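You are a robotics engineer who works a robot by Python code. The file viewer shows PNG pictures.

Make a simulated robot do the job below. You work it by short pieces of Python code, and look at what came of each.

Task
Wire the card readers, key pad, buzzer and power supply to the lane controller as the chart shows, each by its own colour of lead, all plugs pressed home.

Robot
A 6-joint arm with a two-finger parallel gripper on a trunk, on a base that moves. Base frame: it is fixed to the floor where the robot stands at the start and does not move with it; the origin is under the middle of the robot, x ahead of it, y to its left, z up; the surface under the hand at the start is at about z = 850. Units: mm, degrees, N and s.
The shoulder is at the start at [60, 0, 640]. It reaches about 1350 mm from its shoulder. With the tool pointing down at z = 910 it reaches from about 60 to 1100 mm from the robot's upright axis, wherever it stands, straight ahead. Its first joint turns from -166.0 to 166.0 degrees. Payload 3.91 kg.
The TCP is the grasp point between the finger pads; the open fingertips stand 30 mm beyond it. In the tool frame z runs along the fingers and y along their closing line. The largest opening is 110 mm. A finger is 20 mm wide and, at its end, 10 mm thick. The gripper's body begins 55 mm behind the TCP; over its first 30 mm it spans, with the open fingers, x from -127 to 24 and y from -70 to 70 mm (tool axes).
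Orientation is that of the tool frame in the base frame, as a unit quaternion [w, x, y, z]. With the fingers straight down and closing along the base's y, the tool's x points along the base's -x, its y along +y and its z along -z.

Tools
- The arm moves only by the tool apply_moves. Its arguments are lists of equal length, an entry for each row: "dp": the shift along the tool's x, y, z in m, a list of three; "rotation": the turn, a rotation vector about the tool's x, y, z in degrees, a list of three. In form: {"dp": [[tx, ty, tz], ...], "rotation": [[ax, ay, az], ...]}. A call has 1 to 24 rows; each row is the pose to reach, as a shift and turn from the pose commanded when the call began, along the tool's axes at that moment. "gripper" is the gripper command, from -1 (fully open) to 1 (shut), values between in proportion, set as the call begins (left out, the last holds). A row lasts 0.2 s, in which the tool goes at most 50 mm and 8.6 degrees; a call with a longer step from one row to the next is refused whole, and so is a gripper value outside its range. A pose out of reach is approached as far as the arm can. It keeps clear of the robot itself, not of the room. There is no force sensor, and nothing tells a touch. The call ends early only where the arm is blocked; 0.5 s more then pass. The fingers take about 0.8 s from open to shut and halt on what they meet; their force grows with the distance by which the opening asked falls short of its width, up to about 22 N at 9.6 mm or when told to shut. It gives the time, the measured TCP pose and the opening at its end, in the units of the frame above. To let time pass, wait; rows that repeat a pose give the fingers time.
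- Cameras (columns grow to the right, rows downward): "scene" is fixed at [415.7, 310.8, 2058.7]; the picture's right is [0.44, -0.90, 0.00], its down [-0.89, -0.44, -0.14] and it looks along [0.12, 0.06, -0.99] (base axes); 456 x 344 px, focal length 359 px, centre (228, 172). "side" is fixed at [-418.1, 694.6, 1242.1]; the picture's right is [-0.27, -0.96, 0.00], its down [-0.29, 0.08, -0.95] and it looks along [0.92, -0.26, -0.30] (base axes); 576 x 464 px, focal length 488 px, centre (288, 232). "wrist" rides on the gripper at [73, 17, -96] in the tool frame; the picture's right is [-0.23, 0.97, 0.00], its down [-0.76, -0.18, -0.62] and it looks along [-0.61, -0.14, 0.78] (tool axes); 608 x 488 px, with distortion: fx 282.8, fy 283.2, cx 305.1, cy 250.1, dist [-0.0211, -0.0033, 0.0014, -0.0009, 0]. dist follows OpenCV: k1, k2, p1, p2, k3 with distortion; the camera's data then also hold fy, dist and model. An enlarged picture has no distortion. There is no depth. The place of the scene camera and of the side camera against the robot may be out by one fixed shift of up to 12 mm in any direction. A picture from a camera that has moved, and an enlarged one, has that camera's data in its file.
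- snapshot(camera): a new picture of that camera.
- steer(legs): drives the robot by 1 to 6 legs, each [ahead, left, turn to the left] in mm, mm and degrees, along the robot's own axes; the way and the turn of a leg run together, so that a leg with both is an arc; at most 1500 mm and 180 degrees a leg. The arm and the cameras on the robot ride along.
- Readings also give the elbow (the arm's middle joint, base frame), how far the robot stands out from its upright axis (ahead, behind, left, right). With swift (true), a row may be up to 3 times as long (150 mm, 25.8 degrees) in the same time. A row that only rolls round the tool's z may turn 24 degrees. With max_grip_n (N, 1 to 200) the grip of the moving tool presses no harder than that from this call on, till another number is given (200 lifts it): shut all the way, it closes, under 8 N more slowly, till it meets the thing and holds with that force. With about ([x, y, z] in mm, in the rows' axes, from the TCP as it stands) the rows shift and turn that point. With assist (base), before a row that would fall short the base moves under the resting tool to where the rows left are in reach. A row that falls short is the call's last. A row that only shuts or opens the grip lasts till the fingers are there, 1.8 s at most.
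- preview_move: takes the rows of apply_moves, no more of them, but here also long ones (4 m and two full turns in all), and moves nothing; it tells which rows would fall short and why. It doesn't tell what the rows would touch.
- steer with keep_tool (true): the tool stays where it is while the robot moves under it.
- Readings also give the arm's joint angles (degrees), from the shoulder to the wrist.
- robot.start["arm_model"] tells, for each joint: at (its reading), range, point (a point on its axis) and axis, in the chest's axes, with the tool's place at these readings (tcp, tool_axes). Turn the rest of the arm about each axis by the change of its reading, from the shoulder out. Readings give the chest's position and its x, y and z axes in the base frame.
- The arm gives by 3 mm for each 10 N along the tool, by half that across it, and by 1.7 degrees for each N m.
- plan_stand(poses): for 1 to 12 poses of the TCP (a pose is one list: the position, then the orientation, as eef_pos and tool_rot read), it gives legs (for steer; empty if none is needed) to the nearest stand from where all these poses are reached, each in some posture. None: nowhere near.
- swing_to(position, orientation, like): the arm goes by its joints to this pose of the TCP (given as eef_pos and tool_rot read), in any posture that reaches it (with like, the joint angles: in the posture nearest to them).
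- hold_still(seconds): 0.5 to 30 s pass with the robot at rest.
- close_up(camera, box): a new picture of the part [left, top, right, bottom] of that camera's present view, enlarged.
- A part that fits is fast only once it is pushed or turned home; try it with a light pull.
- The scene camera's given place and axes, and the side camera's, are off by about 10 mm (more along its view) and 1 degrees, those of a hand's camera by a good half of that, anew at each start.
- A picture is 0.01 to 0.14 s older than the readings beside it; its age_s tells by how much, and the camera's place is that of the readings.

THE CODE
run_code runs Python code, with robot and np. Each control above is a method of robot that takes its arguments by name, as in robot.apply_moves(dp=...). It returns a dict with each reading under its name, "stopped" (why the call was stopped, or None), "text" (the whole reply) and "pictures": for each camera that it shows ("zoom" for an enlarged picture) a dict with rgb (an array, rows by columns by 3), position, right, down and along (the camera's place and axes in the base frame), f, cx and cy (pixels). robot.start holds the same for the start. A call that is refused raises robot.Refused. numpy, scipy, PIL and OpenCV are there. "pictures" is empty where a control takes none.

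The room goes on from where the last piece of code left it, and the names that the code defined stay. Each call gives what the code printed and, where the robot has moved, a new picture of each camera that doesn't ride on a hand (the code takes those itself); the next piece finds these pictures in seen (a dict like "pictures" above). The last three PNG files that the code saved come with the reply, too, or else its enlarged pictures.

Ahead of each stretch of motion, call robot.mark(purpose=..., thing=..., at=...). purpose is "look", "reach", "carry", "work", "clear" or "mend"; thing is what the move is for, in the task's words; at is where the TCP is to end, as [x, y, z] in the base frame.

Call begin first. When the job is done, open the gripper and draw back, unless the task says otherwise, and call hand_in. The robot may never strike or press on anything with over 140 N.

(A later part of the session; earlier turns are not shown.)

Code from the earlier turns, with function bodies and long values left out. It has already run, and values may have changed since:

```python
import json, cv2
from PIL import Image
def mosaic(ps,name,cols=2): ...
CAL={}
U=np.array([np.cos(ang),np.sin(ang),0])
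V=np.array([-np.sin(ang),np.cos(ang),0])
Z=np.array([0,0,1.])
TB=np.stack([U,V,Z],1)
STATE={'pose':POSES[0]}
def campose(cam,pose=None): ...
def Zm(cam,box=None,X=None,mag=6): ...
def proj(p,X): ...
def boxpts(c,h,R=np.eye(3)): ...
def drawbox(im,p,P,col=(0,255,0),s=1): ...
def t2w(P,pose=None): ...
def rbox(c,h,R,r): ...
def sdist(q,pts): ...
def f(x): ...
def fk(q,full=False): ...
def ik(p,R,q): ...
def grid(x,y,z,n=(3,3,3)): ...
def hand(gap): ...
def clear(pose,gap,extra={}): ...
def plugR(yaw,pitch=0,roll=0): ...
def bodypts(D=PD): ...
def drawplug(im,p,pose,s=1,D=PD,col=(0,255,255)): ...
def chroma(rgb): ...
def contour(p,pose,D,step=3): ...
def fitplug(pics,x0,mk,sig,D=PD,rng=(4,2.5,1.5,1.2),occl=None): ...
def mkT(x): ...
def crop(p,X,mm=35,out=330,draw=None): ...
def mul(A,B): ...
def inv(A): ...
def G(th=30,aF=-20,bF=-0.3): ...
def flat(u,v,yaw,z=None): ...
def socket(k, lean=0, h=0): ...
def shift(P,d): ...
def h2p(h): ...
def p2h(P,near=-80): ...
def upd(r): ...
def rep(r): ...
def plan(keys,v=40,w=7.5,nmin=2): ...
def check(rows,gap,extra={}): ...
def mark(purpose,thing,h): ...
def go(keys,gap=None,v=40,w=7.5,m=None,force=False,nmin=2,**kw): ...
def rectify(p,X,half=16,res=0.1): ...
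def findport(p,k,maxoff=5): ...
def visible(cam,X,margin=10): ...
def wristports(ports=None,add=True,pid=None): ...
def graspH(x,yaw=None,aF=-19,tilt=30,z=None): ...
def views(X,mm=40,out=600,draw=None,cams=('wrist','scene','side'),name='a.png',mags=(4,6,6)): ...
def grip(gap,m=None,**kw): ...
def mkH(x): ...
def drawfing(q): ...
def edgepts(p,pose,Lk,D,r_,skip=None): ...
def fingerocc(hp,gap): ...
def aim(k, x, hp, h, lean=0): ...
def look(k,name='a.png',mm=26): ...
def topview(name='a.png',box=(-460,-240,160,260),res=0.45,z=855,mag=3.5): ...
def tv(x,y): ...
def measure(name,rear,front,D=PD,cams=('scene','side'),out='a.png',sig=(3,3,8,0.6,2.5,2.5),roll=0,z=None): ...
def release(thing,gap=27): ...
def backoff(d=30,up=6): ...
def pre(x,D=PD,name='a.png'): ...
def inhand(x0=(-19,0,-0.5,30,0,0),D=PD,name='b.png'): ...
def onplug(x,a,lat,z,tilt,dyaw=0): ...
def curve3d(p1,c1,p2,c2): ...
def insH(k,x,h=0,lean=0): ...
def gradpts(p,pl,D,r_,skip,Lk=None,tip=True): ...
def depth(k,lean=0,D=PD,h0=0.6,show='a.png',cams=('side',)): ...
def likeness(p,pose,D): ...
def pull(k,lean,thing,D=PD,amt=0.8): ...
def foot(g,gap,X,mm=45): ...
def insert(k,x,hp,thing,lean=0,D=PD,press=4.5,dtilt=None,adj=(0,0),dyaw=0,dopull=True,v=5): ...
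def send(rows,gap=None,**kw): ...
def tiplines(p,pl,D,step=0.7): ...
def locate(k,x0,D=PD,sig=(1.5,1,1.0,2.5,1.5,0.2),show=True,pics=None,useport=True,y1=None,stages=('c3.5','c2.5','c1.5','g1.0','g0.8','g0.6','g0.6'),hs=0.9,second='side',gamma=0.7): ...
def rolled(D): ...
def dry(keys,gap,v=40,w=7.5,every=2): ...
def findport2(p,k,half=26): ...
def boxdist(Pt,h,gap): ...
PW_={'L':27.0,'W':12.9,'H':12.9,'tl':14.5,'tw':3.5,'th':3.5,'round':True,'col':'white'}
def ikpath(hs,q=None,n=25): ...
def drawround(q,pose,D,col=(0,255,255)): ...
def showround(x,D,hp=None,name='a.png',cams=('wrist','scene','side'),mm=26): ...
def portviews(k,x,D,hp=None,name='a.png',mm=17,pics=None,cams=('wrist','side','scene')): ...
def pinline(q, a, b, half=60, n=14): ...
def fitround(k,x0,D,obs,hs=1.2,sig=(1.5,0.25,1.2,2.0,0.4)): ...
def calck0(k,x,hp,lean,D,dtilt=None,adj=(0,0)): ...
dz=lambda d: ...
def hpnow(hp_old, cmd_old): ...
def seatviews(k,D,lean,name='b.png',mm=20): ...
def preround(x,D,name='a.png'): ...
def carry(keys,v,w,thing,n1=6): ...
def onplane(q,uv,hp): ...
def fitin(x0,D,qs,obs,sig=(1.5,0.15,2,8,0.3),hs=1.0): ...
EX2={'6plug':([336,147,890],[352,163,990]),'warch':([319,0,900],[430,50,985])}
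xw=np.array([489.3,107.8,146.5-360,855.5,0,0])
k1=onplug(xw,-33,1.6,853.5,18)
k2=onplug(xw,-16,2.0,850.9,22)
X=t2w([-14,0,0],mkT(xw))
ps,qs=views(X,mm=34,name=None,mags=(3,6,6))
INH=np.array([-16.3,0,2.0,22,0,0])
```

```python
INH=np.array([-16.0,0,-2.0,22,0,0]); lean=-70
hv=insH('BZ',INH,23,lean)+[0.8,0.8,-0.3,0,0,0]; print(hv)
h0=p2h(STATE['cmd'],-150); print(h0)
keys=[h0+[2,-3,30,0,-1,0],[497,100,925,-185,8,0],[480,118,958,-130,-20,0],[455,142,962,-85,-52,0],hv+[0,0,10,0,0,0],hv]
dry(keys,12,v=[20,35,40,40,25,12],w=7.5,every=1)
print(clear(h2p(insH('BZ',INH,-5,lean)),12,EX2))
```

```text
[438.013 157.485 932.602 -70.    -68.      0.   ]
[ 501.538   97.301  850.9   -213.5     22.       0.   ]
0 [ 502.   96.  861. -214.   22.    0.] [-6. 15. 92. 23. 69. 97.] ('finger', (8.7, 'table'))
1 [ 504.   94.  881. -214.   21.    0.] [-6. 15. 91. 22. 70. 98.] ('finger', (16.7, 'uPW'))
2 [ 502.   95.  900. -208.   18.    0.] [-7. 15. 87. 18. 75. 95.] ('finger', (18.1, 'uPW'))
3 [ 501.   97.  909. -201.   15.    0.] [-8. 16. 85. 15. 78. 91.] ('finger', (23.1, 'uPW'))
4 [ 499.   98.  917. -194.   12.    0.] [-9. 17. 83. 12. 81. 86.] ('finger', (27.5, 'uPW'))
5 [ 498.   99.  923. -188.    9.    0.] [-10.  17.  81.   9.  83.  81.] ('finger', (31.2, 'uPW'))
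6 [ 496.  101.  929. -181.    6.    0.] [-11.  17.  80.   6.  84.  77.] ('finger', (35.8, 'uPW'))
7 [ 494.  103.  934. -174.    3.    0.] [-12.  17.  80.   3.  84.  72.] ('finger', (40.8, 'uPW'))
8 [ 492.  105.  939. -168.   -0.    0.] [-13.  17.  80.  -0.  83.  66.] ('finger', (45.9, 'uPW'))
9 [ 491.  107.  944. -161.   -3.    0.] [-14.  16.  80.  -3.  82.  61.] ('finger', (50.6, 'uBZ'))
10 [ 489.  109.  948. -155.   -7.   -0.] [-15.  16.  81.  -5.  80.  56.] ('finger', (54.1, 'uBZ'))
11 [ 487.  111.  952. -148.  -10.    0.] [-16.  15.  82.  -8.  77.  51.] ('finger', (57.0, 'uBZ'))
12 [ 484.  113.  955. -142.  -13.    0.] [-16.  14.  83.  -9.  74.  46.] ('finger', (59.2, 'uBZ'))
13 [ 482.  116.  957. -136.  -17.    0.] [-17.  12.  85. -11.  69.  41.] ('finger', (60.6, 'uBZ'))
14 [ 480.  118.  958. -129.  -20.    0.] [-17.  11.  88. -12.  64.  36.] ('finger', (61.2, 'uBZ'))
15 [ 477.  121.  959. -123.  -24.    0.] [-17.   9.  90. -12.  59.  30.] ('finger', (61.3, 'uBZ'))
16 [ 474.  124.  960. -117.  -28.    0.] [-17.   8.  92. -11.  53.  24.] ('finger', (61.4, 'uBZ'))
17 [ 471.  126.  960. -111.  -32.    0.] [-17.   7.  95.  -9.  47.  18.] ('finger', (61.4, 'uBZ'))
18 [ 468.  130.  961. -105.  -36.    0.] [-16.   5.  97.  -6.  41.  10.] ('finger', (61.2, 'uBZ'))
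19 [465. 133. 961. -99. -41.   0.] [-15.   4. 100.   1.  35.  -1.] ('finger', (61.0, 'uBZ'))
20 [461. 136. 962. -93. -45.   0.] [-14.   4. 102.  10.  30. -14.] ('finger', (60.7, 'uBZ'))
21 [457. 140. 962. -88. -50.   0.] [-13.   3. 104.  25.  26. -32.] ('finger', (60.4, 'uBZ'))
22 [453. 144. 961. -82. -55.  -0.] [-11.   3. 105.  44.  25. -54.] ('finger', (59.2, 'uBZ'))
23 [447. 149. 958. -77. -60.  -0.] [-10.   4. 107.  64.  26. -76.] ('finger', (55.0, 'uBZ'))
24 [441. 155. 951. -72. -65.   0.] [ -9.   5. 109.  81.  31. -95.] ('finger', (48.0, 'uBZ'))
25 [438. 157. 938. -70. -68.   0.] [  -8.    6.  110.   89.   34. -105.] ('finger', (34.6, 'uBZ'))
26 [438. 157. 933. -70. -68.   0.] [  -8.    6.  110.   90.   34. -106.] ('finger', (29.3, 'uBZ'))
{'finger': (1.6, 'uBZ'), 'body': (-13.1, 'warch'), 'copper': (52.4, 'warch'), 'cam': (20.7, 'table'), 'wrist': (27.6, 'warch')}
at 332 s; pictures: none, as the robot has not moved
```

```python
lean=-67
hv=insH('BZ',INH,23,lean)+[0.8,0.8,-0.3,0,0,0]
keys=[h0+[2,-3,30,0,-1,0],[497,100,925,-185,8,0],[480,116,955,-130,-20,0],[455,142,958,-84,-52,0],hv+[0,0,10,0,0,0],hv]
rows=plan(keys,[20,35,40,40,25,12],7.5); print(check(rows,12))
mark('carry','white plug',hv); send(rows[:9])
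showround(INH,PW_,name='a.png')
```

```text
rows 27 clear {'finger': (8.8, 'table'), 'body': (40.7, 'uPW'), 'copper': (35.6, 'table'), 'cam': (48.4, 'table'), 'wrist': (104.3, 'table')} joints ok True j5..7 [ -12.   26. -105.] [88. 84. 98.]
True
t 334.4 stopped None gap 12.0 
  meas [ 489.66  103.97  941.2  -167.31   -0.77    0.52] meas-cmd [-2.62 -0.33  2.52  0.03 -0.33  0.52] q [-13.4  16.5  79.8  -0.9  83.4  66.3]
at 334 s; pictures: scene, side, a.png
```

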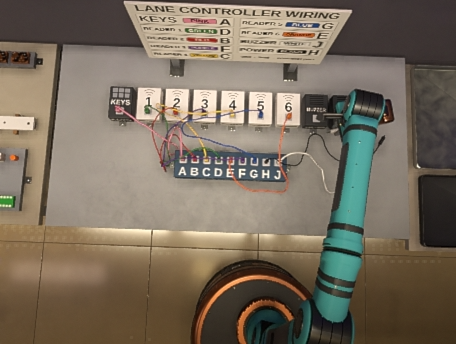

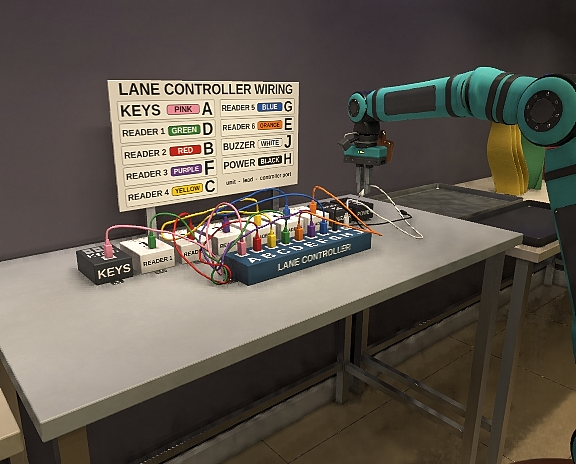

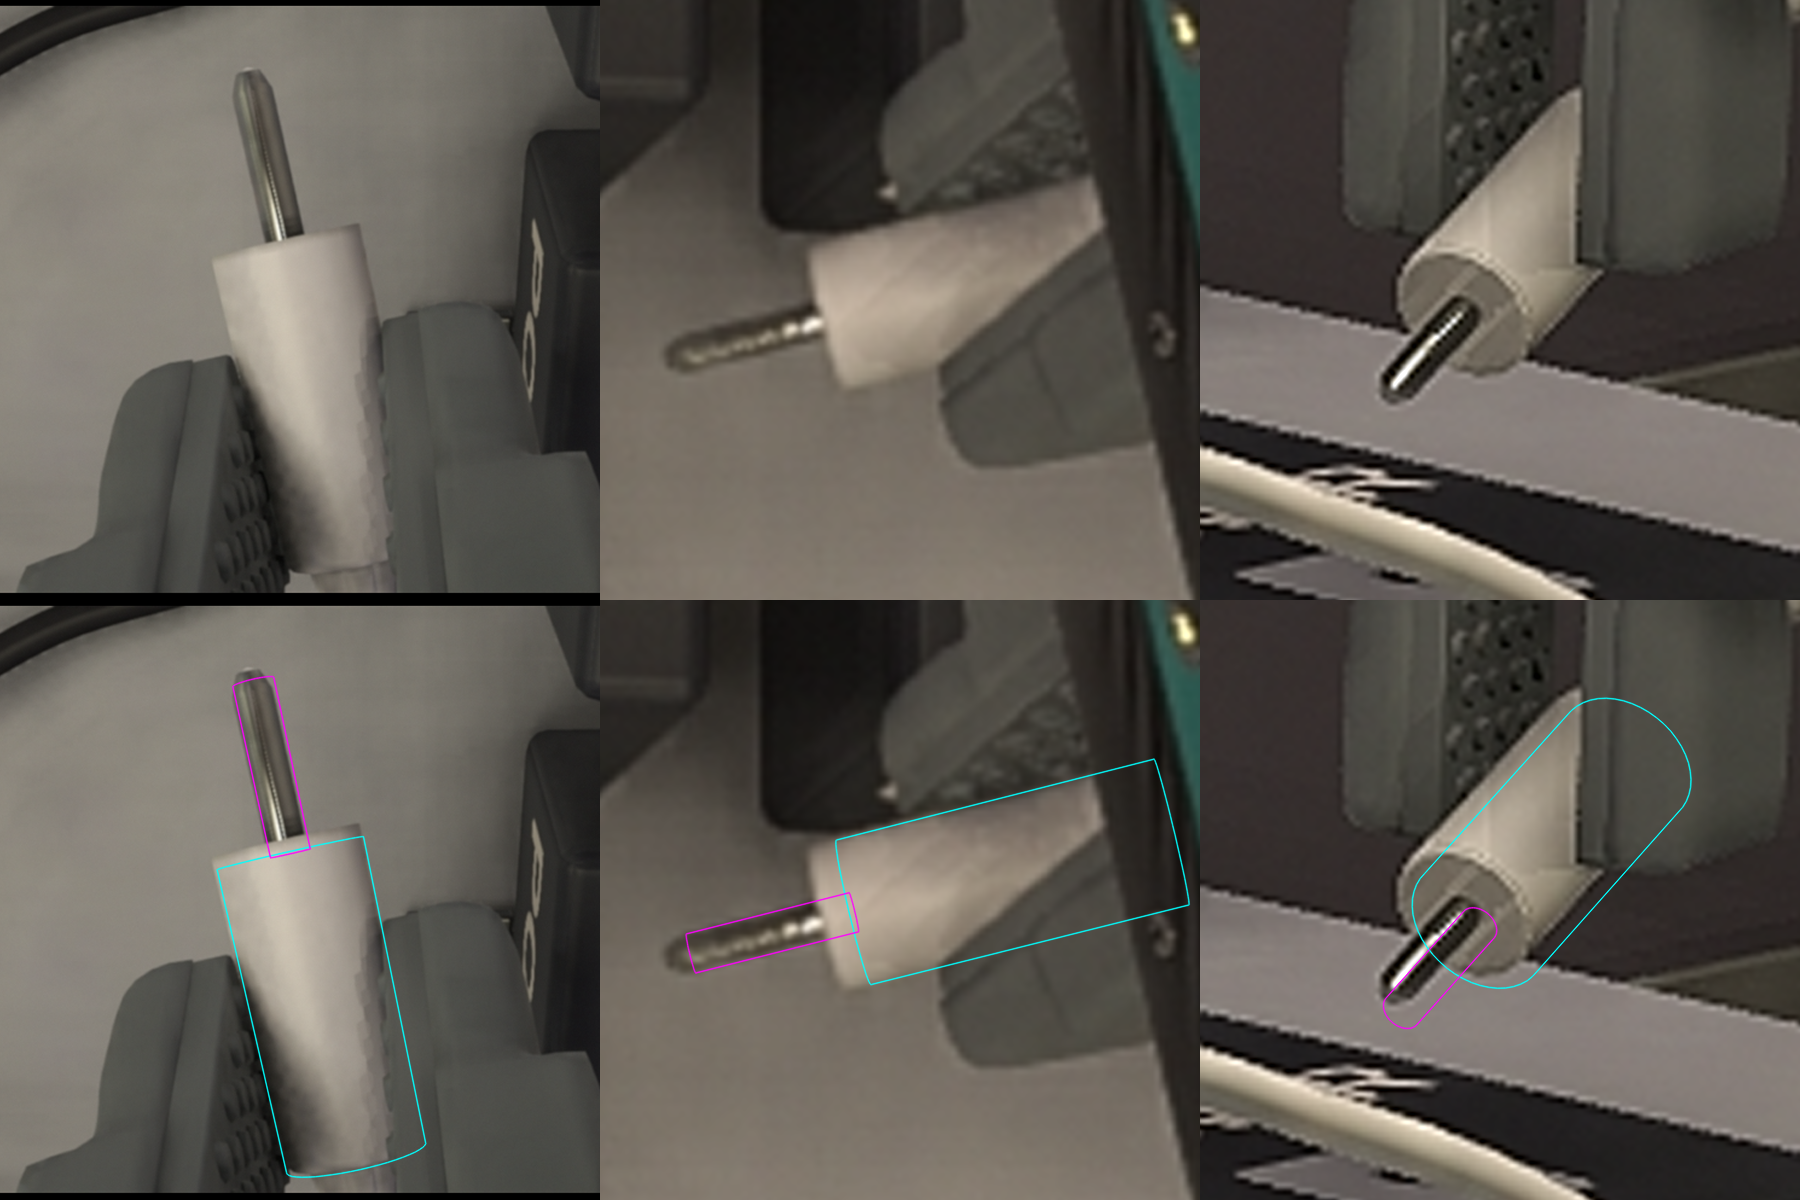

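```python
INH=np.array([-16.7,0,-2.0,22,0,0])
mark('carry','white plug',hv); send(rows[9:])
portviews('BZ',INH,PW_,mm=16)
```

```text
t 338.4 stopped None gap 12.0 
  meas [437.92 156.06 933.77 -67.15 -67.61   0.27] meas-cmd [ 0.01 -1.38  1.17 -0.15  0.39  0.27] q [  -7.7    6.6  109.2   87.2   36.1 -104.1]
at 338 s; pictures: scene, side, a.png
```

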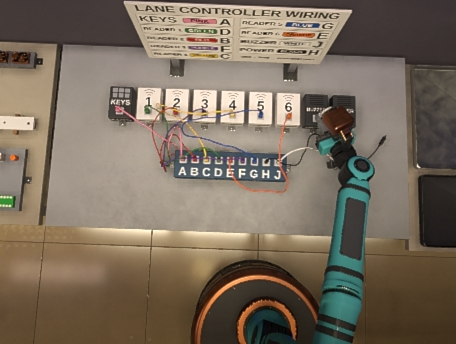

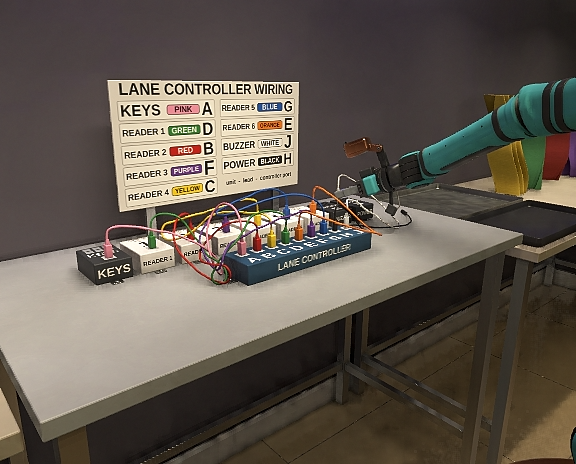

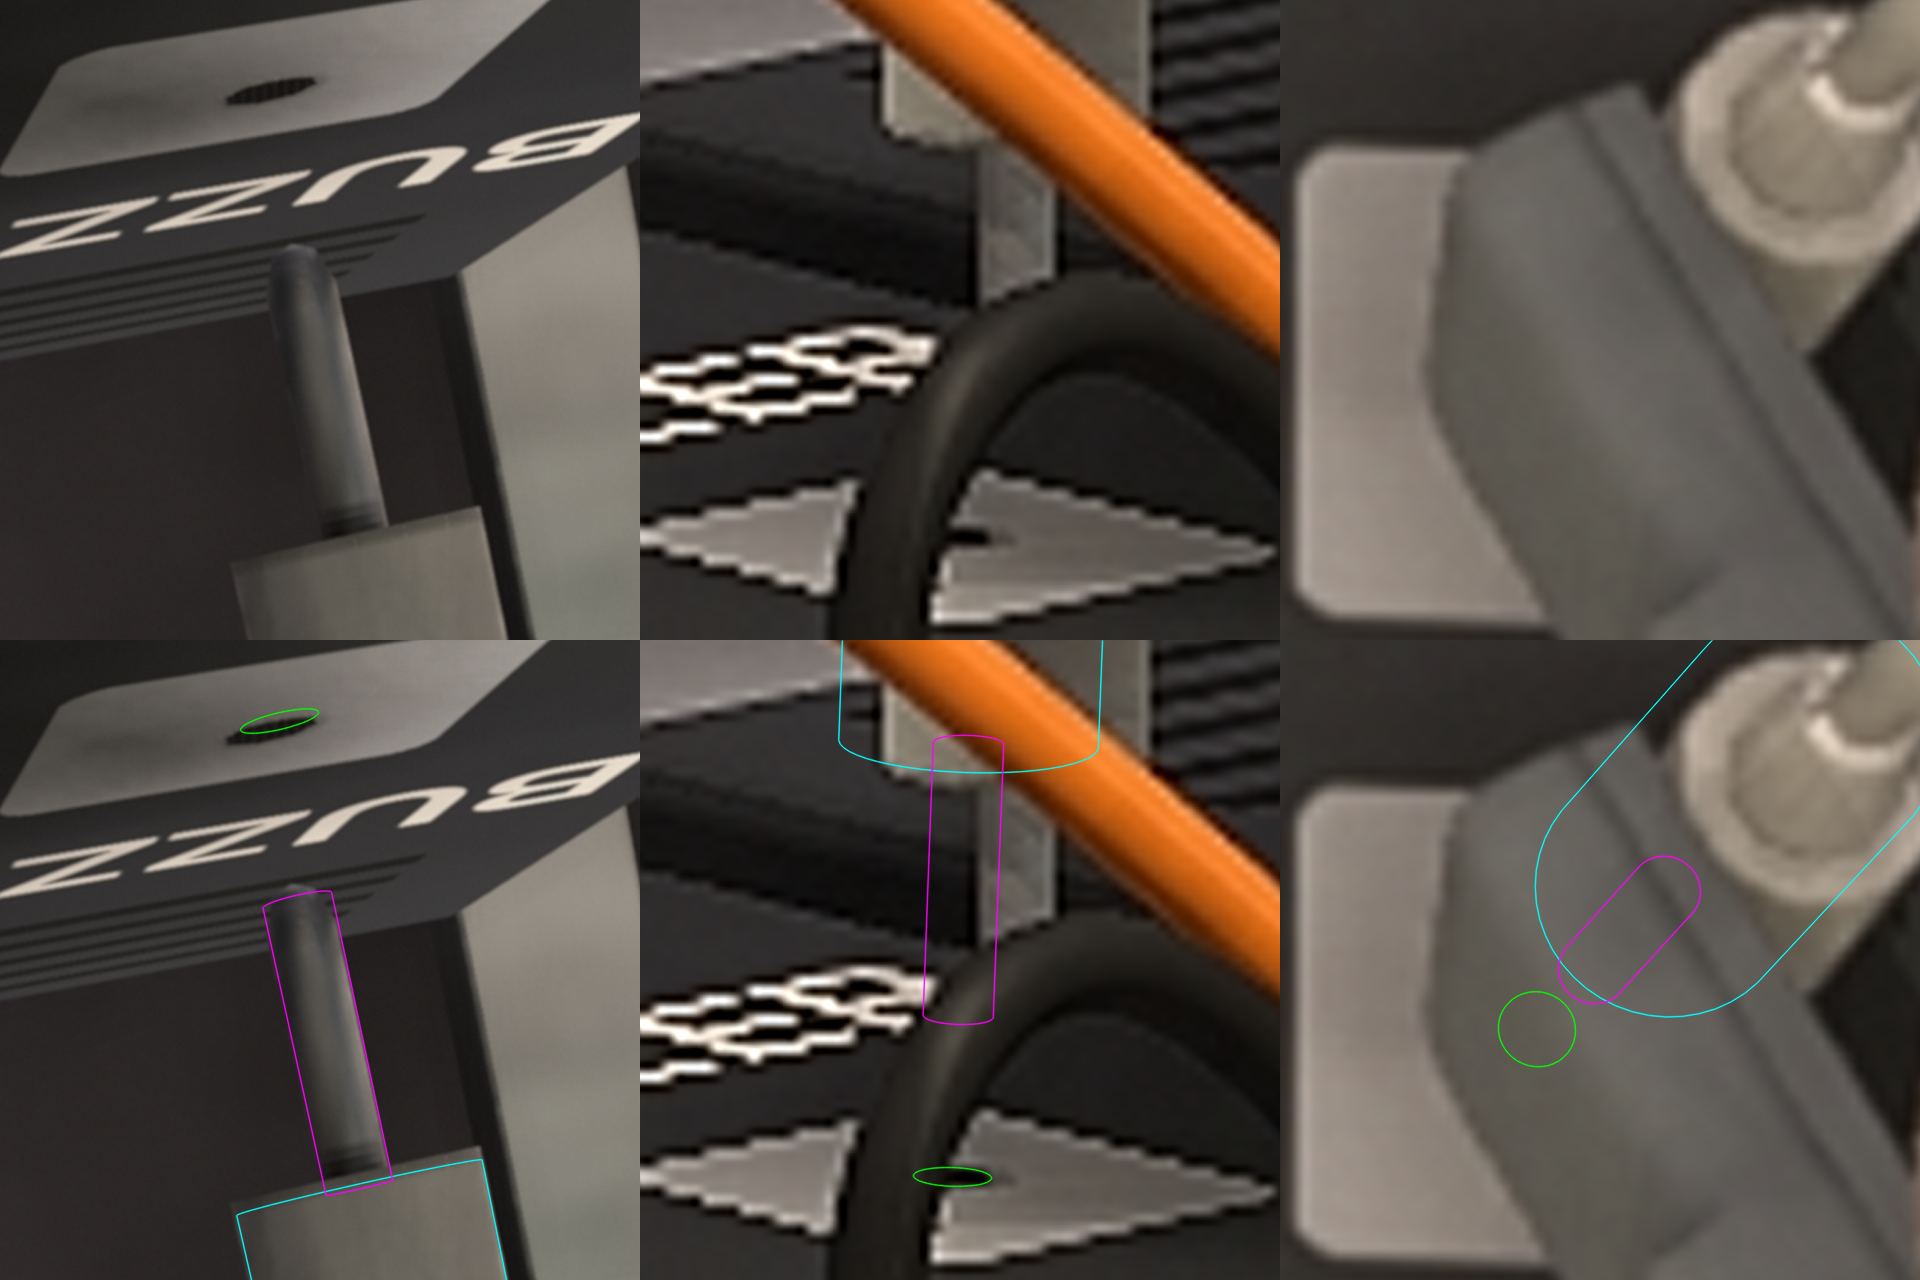

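```python
qs=STATE['rq']
lw=pinline(qs[0],(305,300),(350,500),34); print(np.round(lw,1))
ls=pinline(qs[1],(377,215),(377,270),38,n=6); print(np.round(ls,1))
lb=pinline(qs[1],(378,5),(378,40),134,n=4); print(np.round(lb,1))
q=crop(Zm('side',X=CAL['P']['BZ']+12*Z),CAL['P']['BZ']+16*Z,30,900); q2=dict(q,rgb=q['rgb'].copy())
P=CAL['P']['BZ']
for s in (12.5,):
    pts=proj(q2,np.array([P+a*s*U+b*s*V for a,b in ((-1,-1),(1,-1),(1,1),(-1,1))])); cv2.polylines(q2['rgb'],[np.round(pts*8).astype(np.int32)],True,(0,255,0),1,cv2.LINE_AA,3)
drawround(q2,mul(STATE['cmd'],mkH(INH)),PW_)
mosaic([q,q2],'b.png',2)
c,R=campose('side'); print(np.round(TB.T@R,2))
```

```text
[[303.9 300.2  70.7]
 [307.  315.7  71.4]
 [318.1 329.4  55.4]
 [321.4 344.8  55.3]
 [324.7 360.2  55.6]
 [328.  375.6  55.6]
 [331.3 391.1  55.5]
 [334.5 406.5  55.8]
 [337.9 421.9  55.5]
 [340.9 437.4  56.2]
 [343.7 452.9  57. ]
 [347.1 468.3  56.8]
 [350.6 483.7  56.6]
 [351.3 499.7  61.8]]
[[376.2 215.   76.1]
 [376.1 226.   75.9]
 [376.5 237.   75.1]
 [376.4 248.   75.8]
 [376.3 259.   75.9]
 [376.2 270.   75.4]]
[[358.    5.  303.3]
 [363.4  16.7 292.3]
 [367.3  28.3 283.9]
 [370.2  40.  278.5]]
[[ 0.76 -0.18  0.62]
 [-0.64 -0.23  0.73]
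 [ 0.01 -0.96 -0.29]]
at 338 s; pictures: b.png
```

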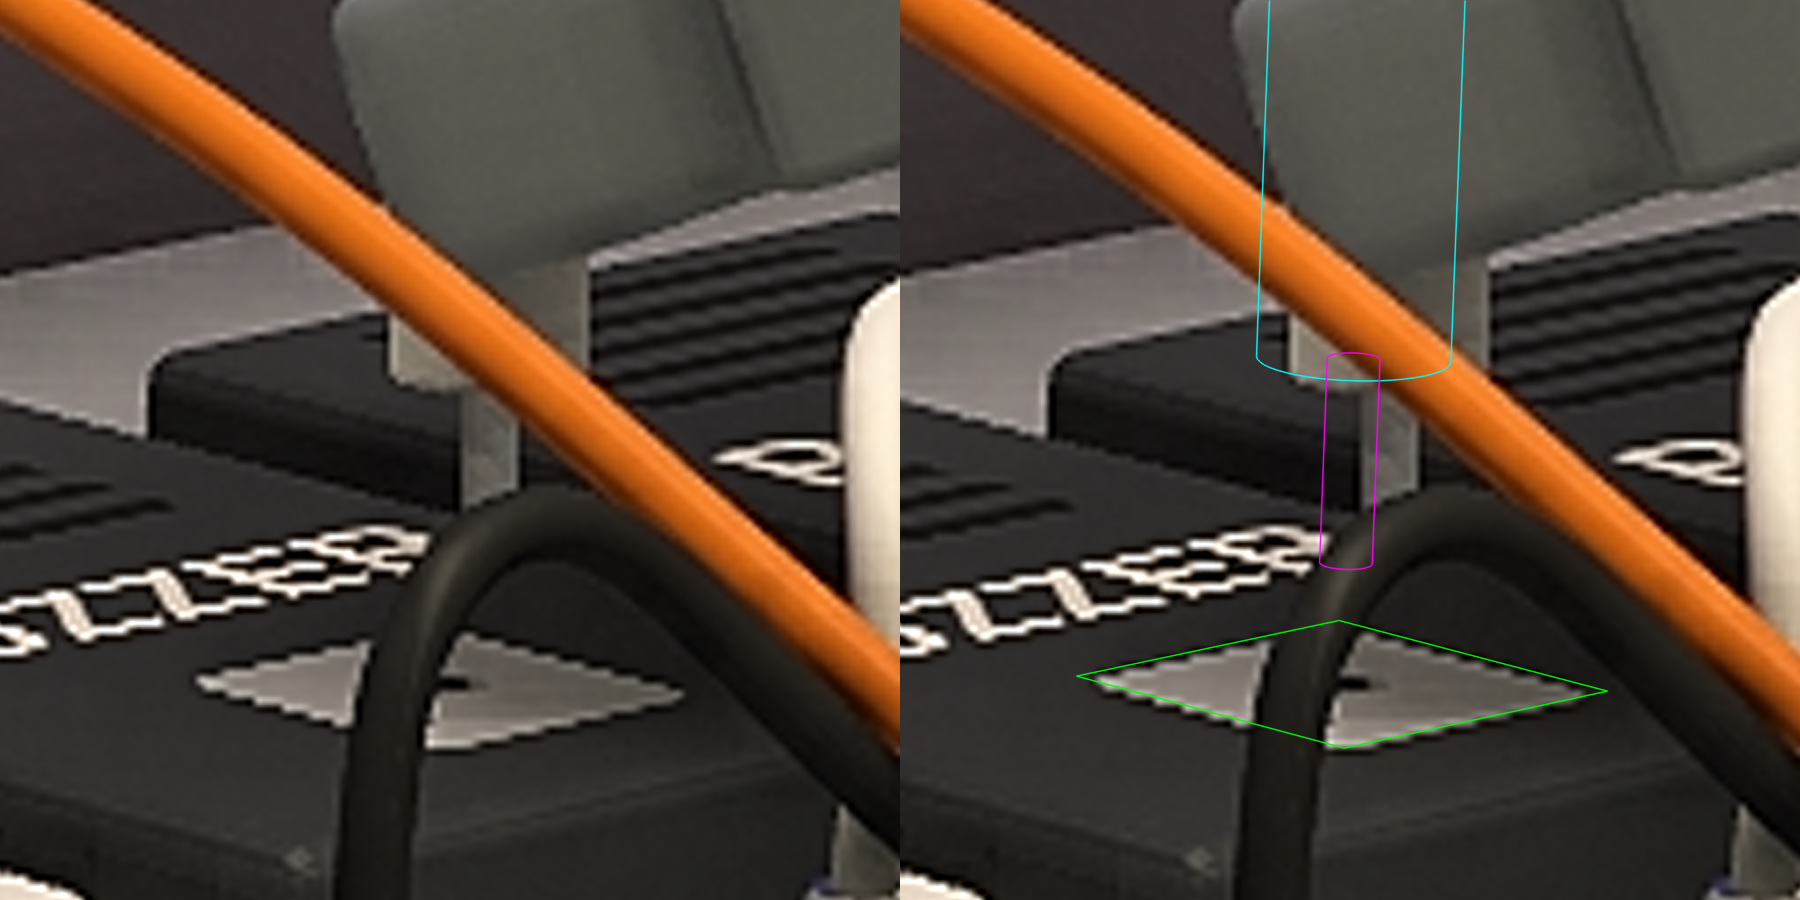

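```python
obs=[{'sock':(271,90),'tip':(293,248),'base':(356.5,535),'line':[(303.9,300.2),(307,315.7),(354.5,528)]},
     {'sock':(310,541),'base':(378,122),'line':[(376.2,215),(376.3,270),(378,60)]}]
INH2,hp=fitround('BZ',INH,PW_,obs)
k0=calck0('BZ',INH2,hp,lean,PW_,adj=STATE['adj']); print(p2h(STATE['cmd']))
```

```text
inhand [-17.28  -0.09  -2.82  20.51  -0.03   0.  ] true-cmd [-0.03 -1.88  0.03 -0.03  0.04 -0.04] socket shift [-0.11  0.  ] res [ 0.1 -0.  -0.1  0.5 -0.3 -0.4  0.1  0.2 -0.2  0.2 -2.1  0.1  0.  -0.   0.2 -0.1]
tip-socket [ 1.42 -2.65  7.54] axis lean uv deg [ 0.56 -1.42]
k0 [436.82 159.33 911.15 -67.   -69.53  -0.  ] dtilt -1.53
[437.916 157.446 932.602 -67.    -68.     -0.   ]
at 338 s; pictures: a.png
```

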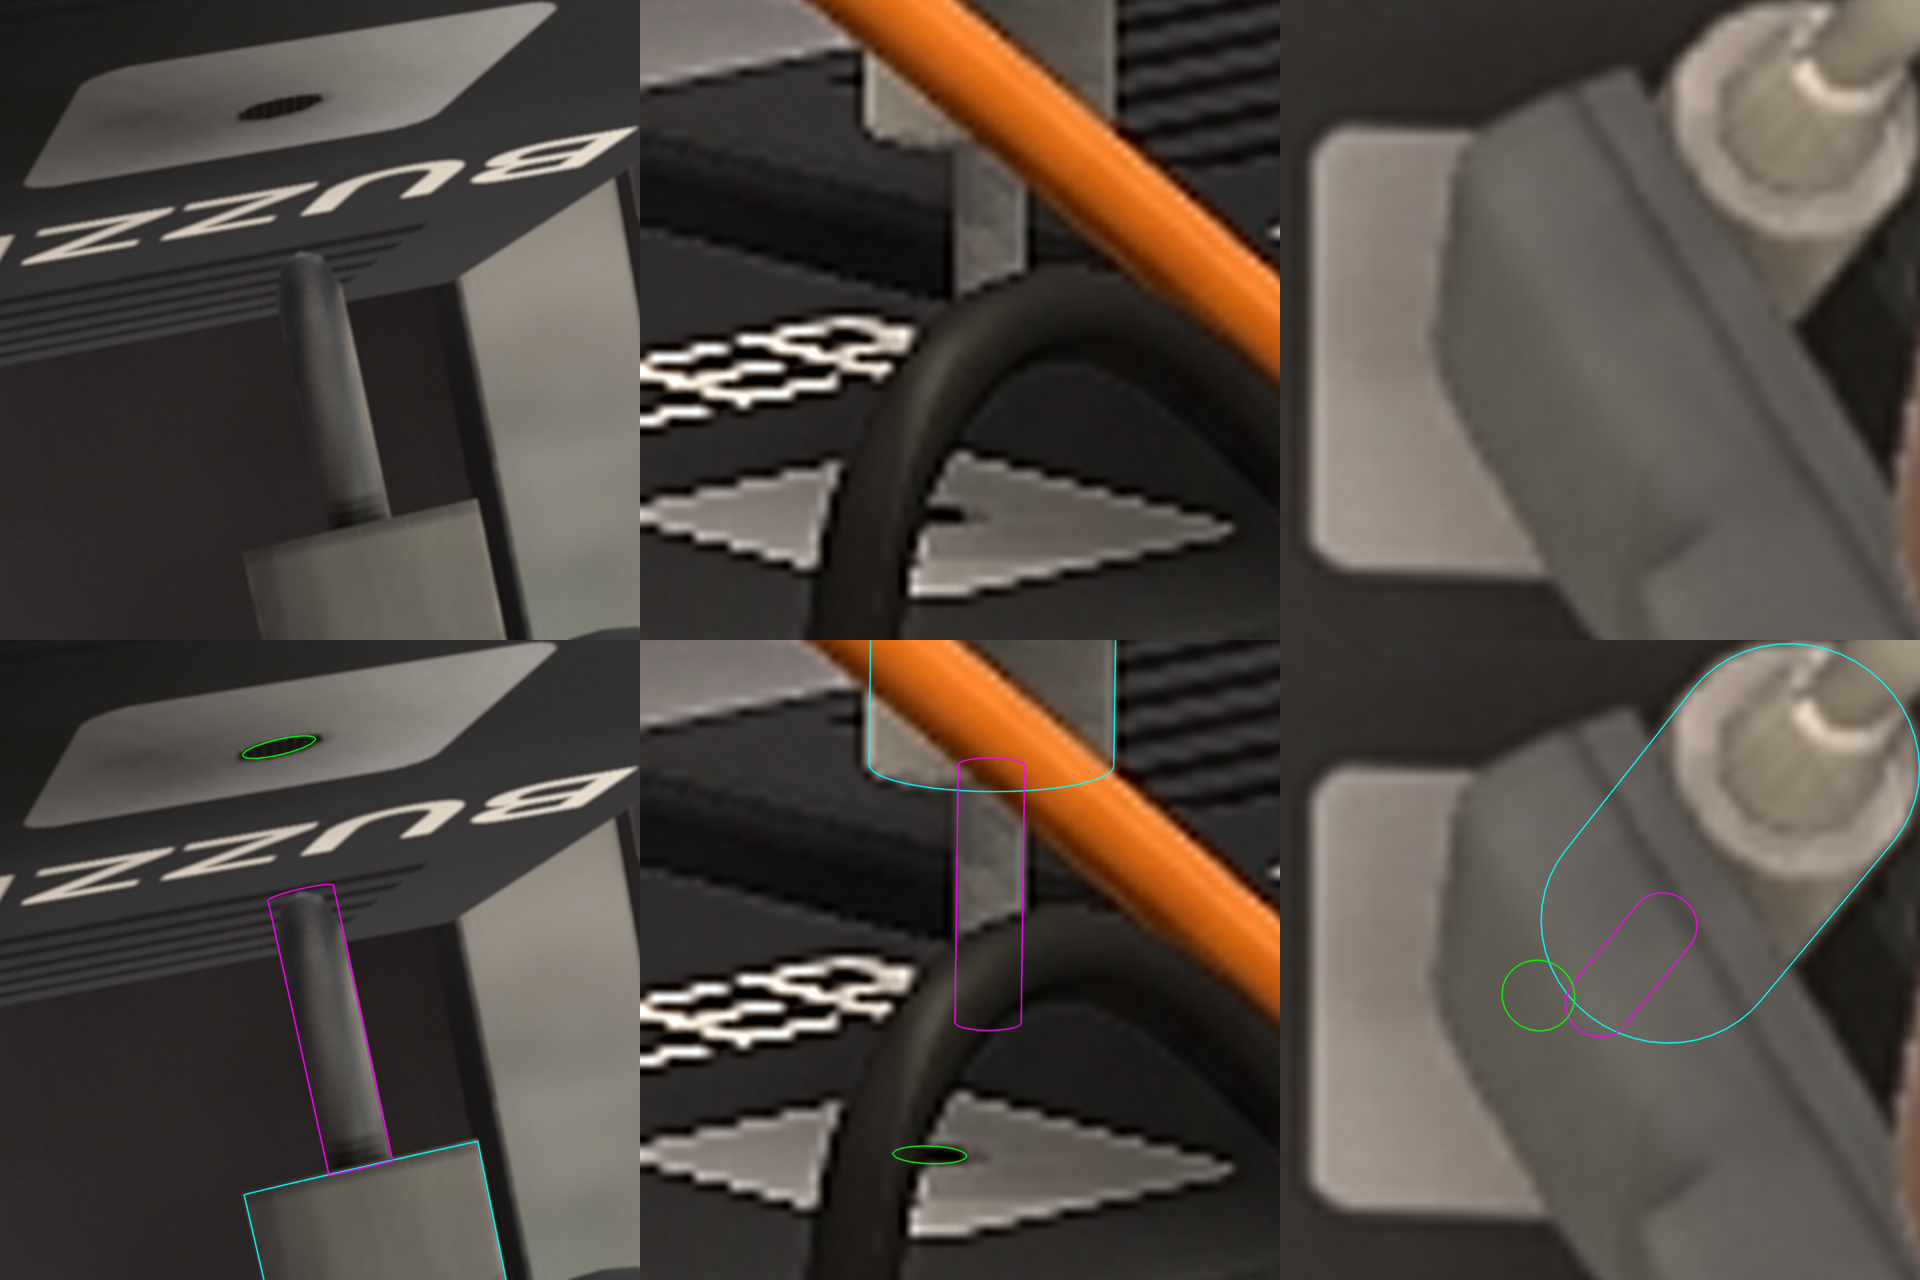

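```python
print(clear(h2p(dz(-5)),12))
c_old=STATE['cmd']
go([dz(16.2)],v=4,m=('carry','white plug'),force=True)
portviews('BZ',INH2,PW_,hpnow(hp,c_old),mm=13)
Image.fromarray(Zm('side',[325,150,435,245])['rgb']).resize((1100,950),Image.BICUBIC).save('b.png')
```

```text
{'finger': (2.8, 'uBZ'), 'body': (33.2, 'uPW'), 'copper': (122.0, 'uBZ'), 'cam': (17.4, 'table'), 'wrist': (71.9, 'table')}
rows 3 clear {'finger': (24.0, 'uBZ'), 'body': (48.7, 'uPW'), 'copper': (143.2, 'uBZ'), 'cam': (38.6, 'table'), 'wrist': (93.1, 'table')} joints ok True j5..7 [  89.   37. -109.] [  92.   37. -107.]
t 339.4 stopped None gap 12.0 
  meas [435.64 159.52 929.62 -66.9  -69.15   0.23] meas-cmd [-1.17  0.2   2.27  0.1   0.38  0.23] q [  -7.7    7.1  109.9   91.1   36.6 -107.9]
at 339 s; pictures: scene, side, a.png, b.png
```

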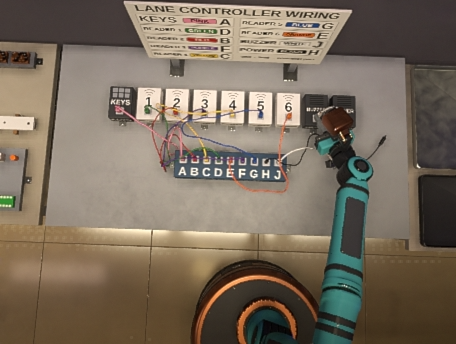

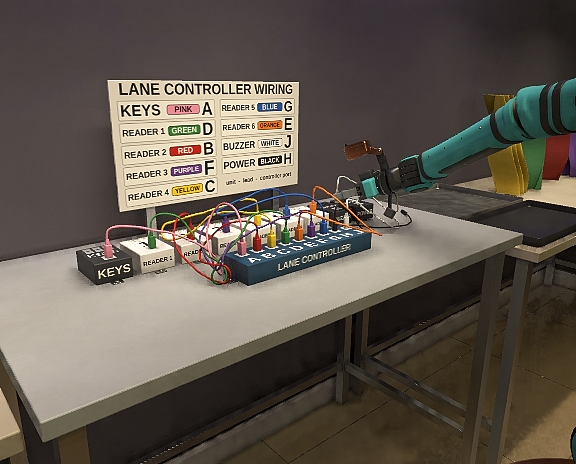

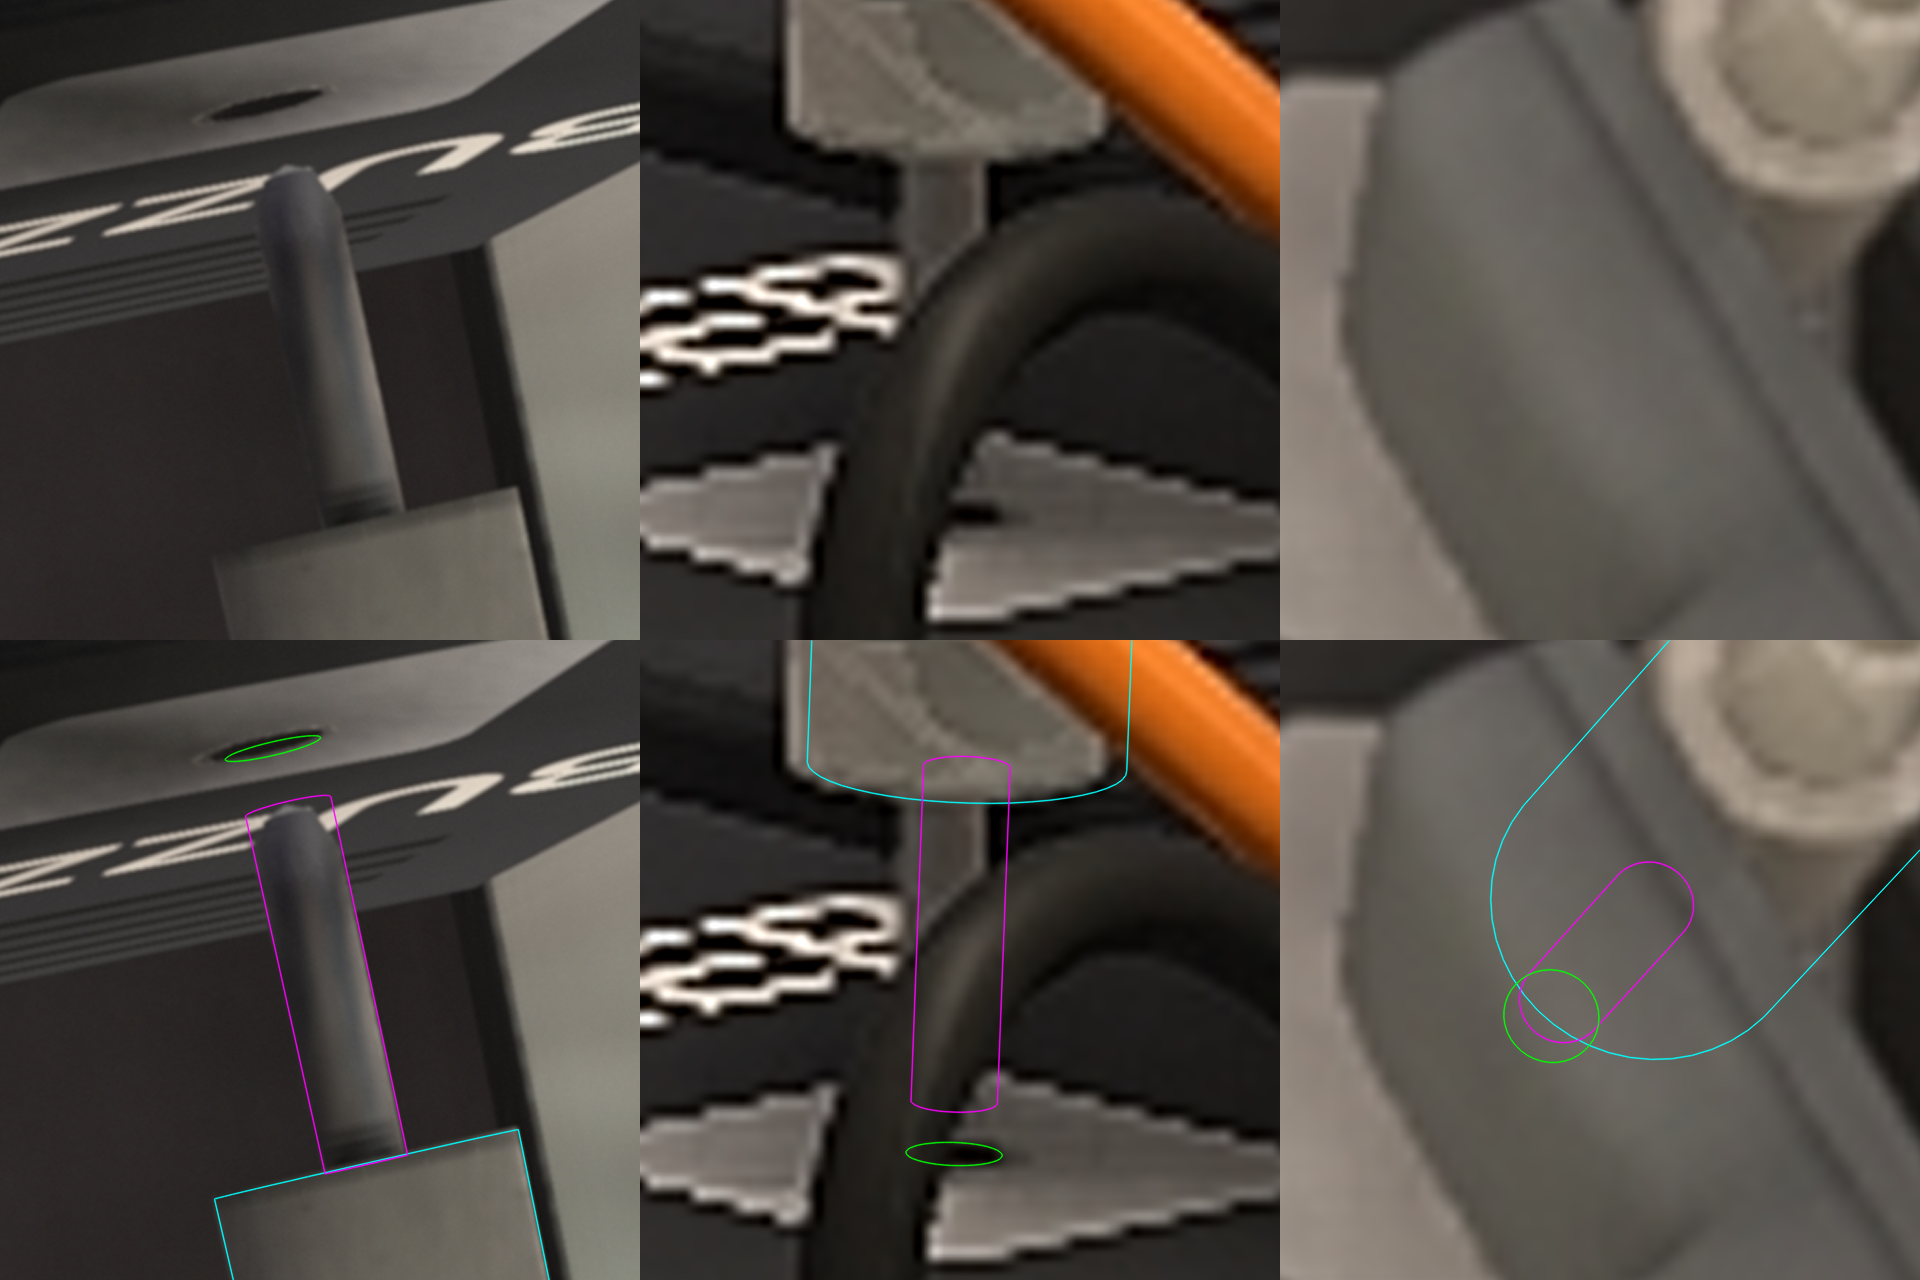

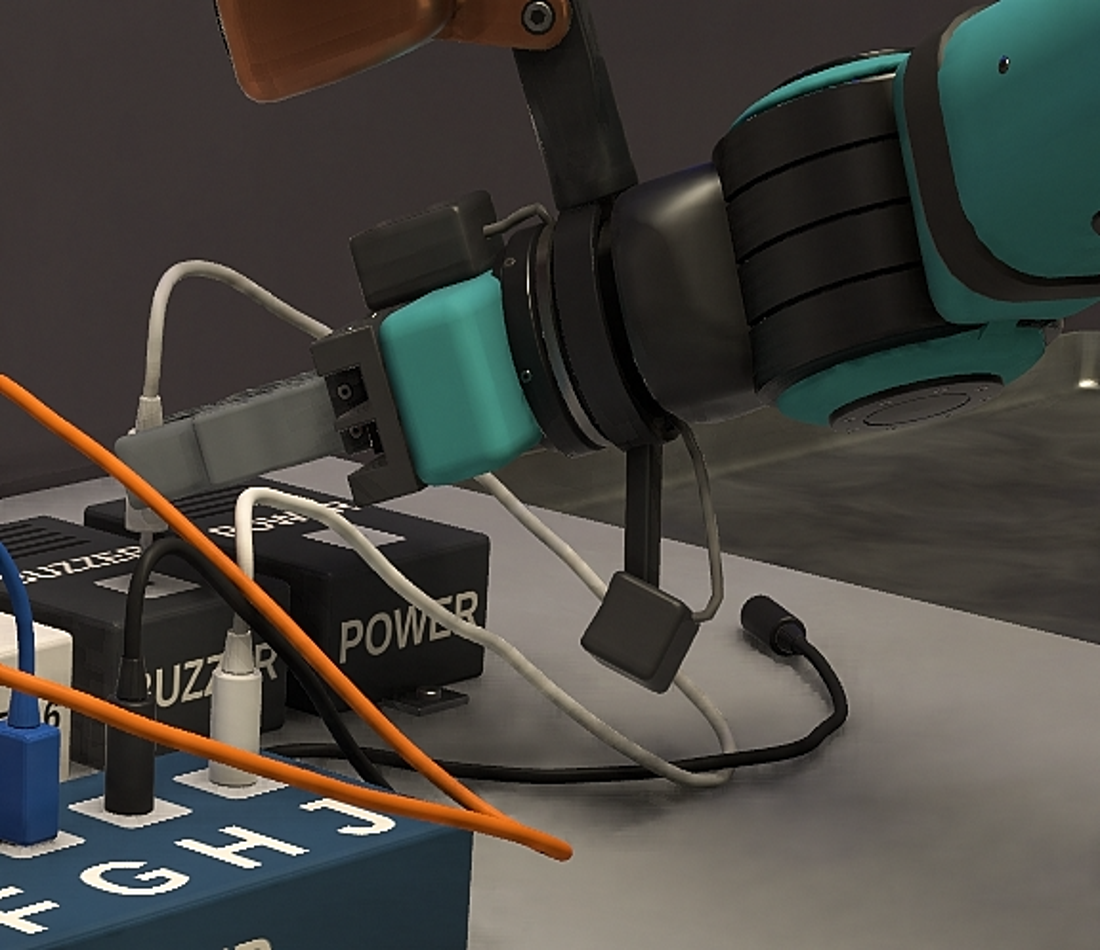

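```python
qs=STATE['rq']
lb=pinline(qs[1],(306,20),(306,110),158,n=5); print(np.round(lb,1))
ls=pinline(qs[1],(305,175),(305,225),43,n=4); print(np.round(ls,1))
lw=pinline(qs[0],(300,220),(318,300),42,n=4); print(np.round(lw,1))
obs=[{'sock':(265,104),'tip':(290,172),'base':(366,522),'line':list(lw)+[(364,517)]},
     {'sock':(311,517),'base':(306,130),'line':list(ls)+list(lb[-2:])}]
INH3,hp=fitround('BZ',INH2,PW_,obs,sig=(0.7,0.25,0.8,1.2,0.4))
kold=k0.copy(); k0=calck0('BZ',INH3,hp,lean,PW_,dtilt=0,adj=STATE['adj']); print(k0-kold)
```

```text
[[283.9  20.  275. ]
 [294.9  42.5 297.5]
 [285.4  65.  278.7]
 [298.3  87.5 304. ]
 [304.9 110.  317. ]]
[[303.1 175.   84.1]
 [303.5 191.7  84.2]
 [301.7 208.3  87.8]
 [300.2 225.   90.2]]
[[300.2 220.   82.9]
 [305.7 246.7  83.9]
 [310.4 273.7  85.6]
 [315.2 300.6  88. ]]
inhand [-17.37  -0.12  -3.06  20.08  -0.07   0.  ] true-cmd [-0.76 -0.88  0.07  0.    0.02 -0.01] socket shift [-0.16 -0.03] res [ 0.1  0.3 -0.3  1.6 -0.1  0.  -0.3 -0.1  0.2  0.6  0.1  0.2 -1.4  0.5 -1.   0.2  0.5  0.1 -0.2 -2.3  0.1]
tip-socket [-0.54  0.59  2.16] axis lean uv deg [ 0.09 -0.41]
k0 [437.36 158.73 911.19 -67.   -69.53  -0.  ] dtilt 0
[ 0.542 -0.592  0.035 -0.     0.    -0.   ]
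at 339 s; pictures: a.png
```

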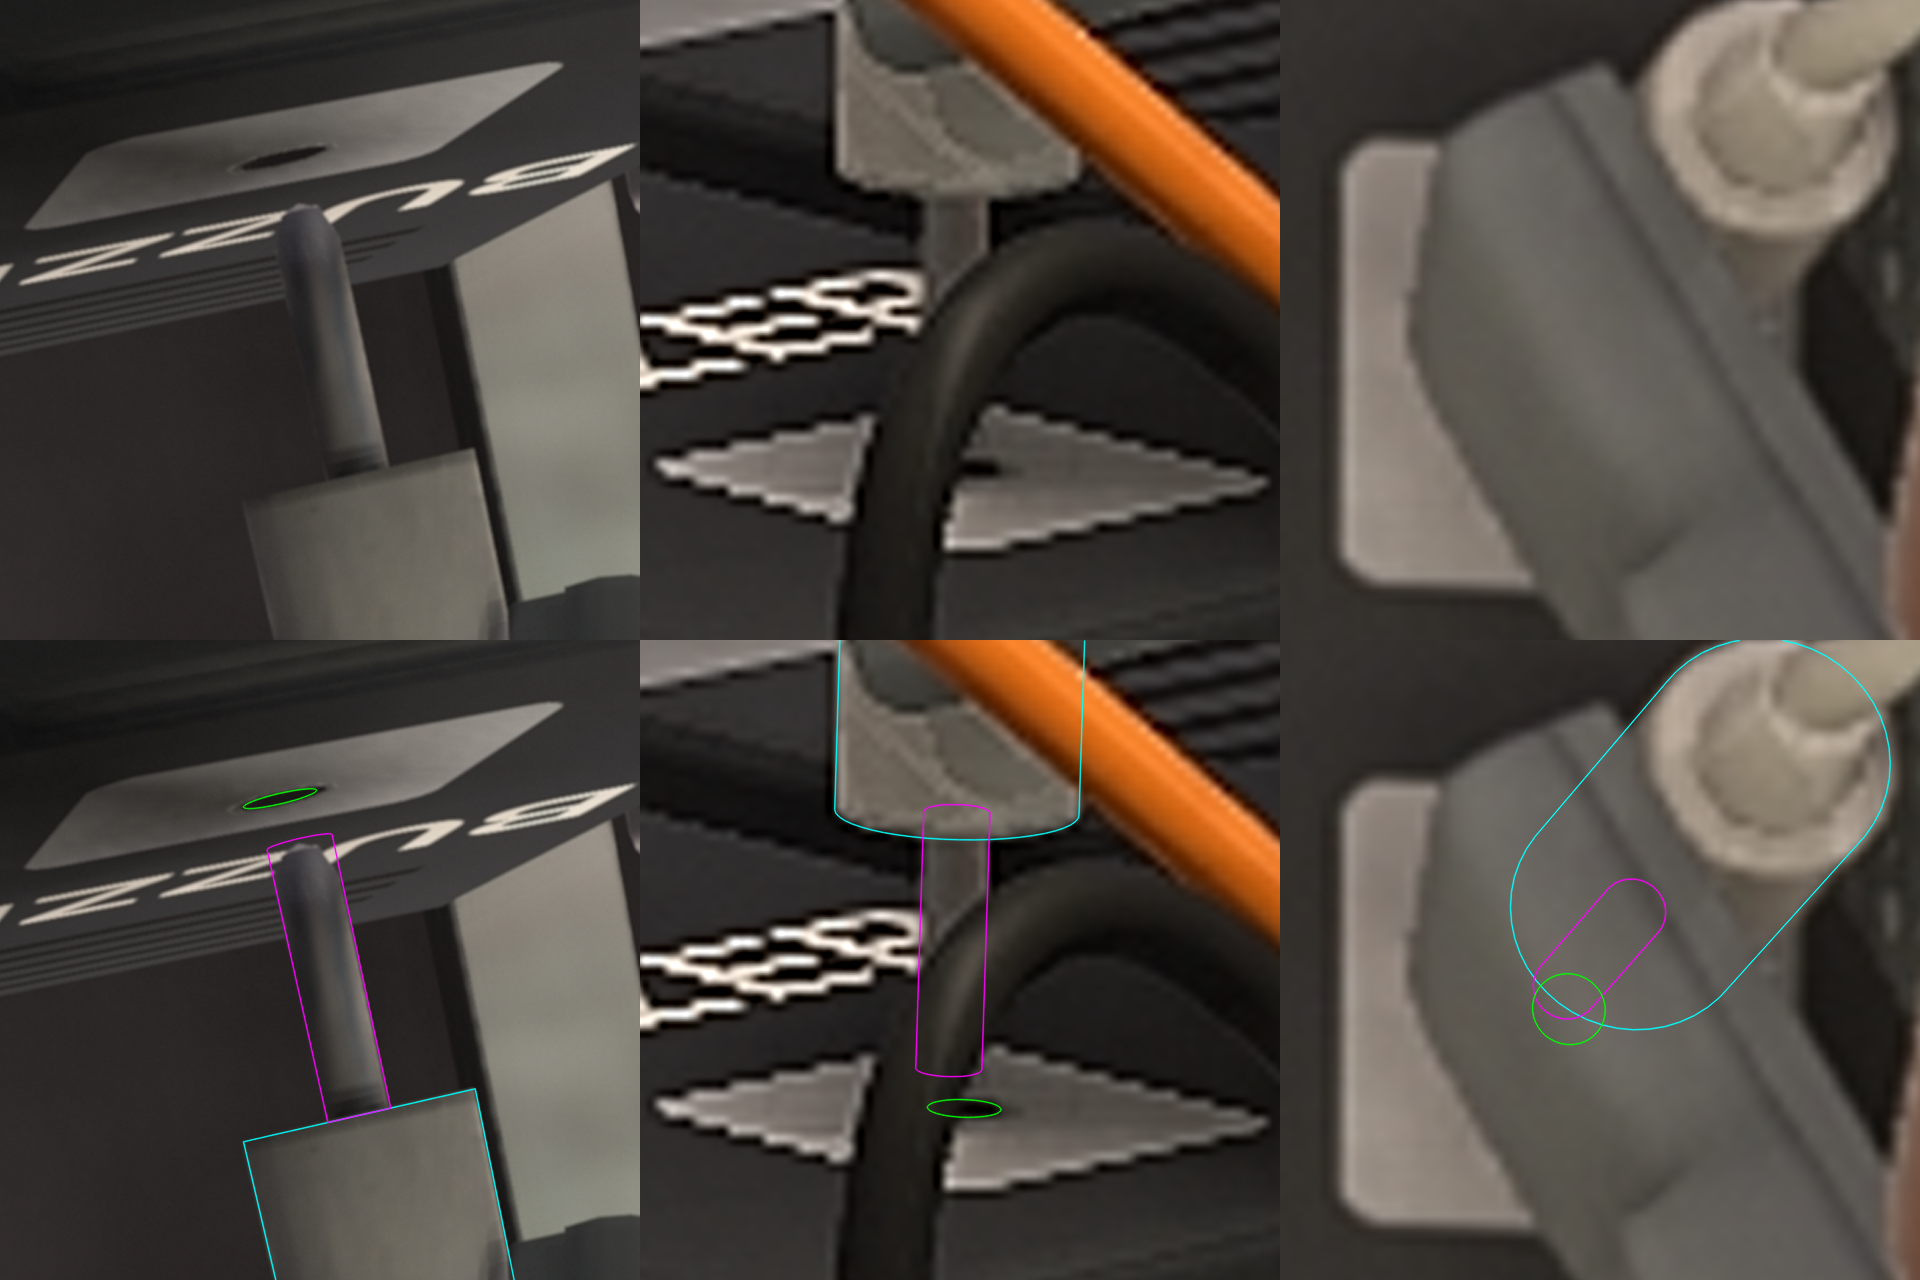

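```python
STATE['k0']=kold+0.75*(k0-kold)
go([dz(14.8),dz(3),dz(-5)],v=[2,4,3],m=('work','white plug'),force=True)
seatviews('BZ',PW_,lean)
```

```text
rows 8 clear {'finger': (2.8, 'uBZ'), 'body': (33.6, 'uPW'), 'copper': (122.0, 'uBZ'), 'cam': (17.5, 'table'), 'wrist': (71.9, 'table')} joints ok True j5..7 [  92.   37. -113.] [  95.   38. -109.]
t 341.1 stopped None gap 12.0 
  meas [436.72 157.31 911.99 -66.94 -69.69   0.13] meas-cmd [-0.5  -1.57  5.81  0.06 -0.16  0.13] q [  -7.5    7.8  111.2   94.5   37.  -111.9]
at 341 s; pictures: scene, side, b.png
```

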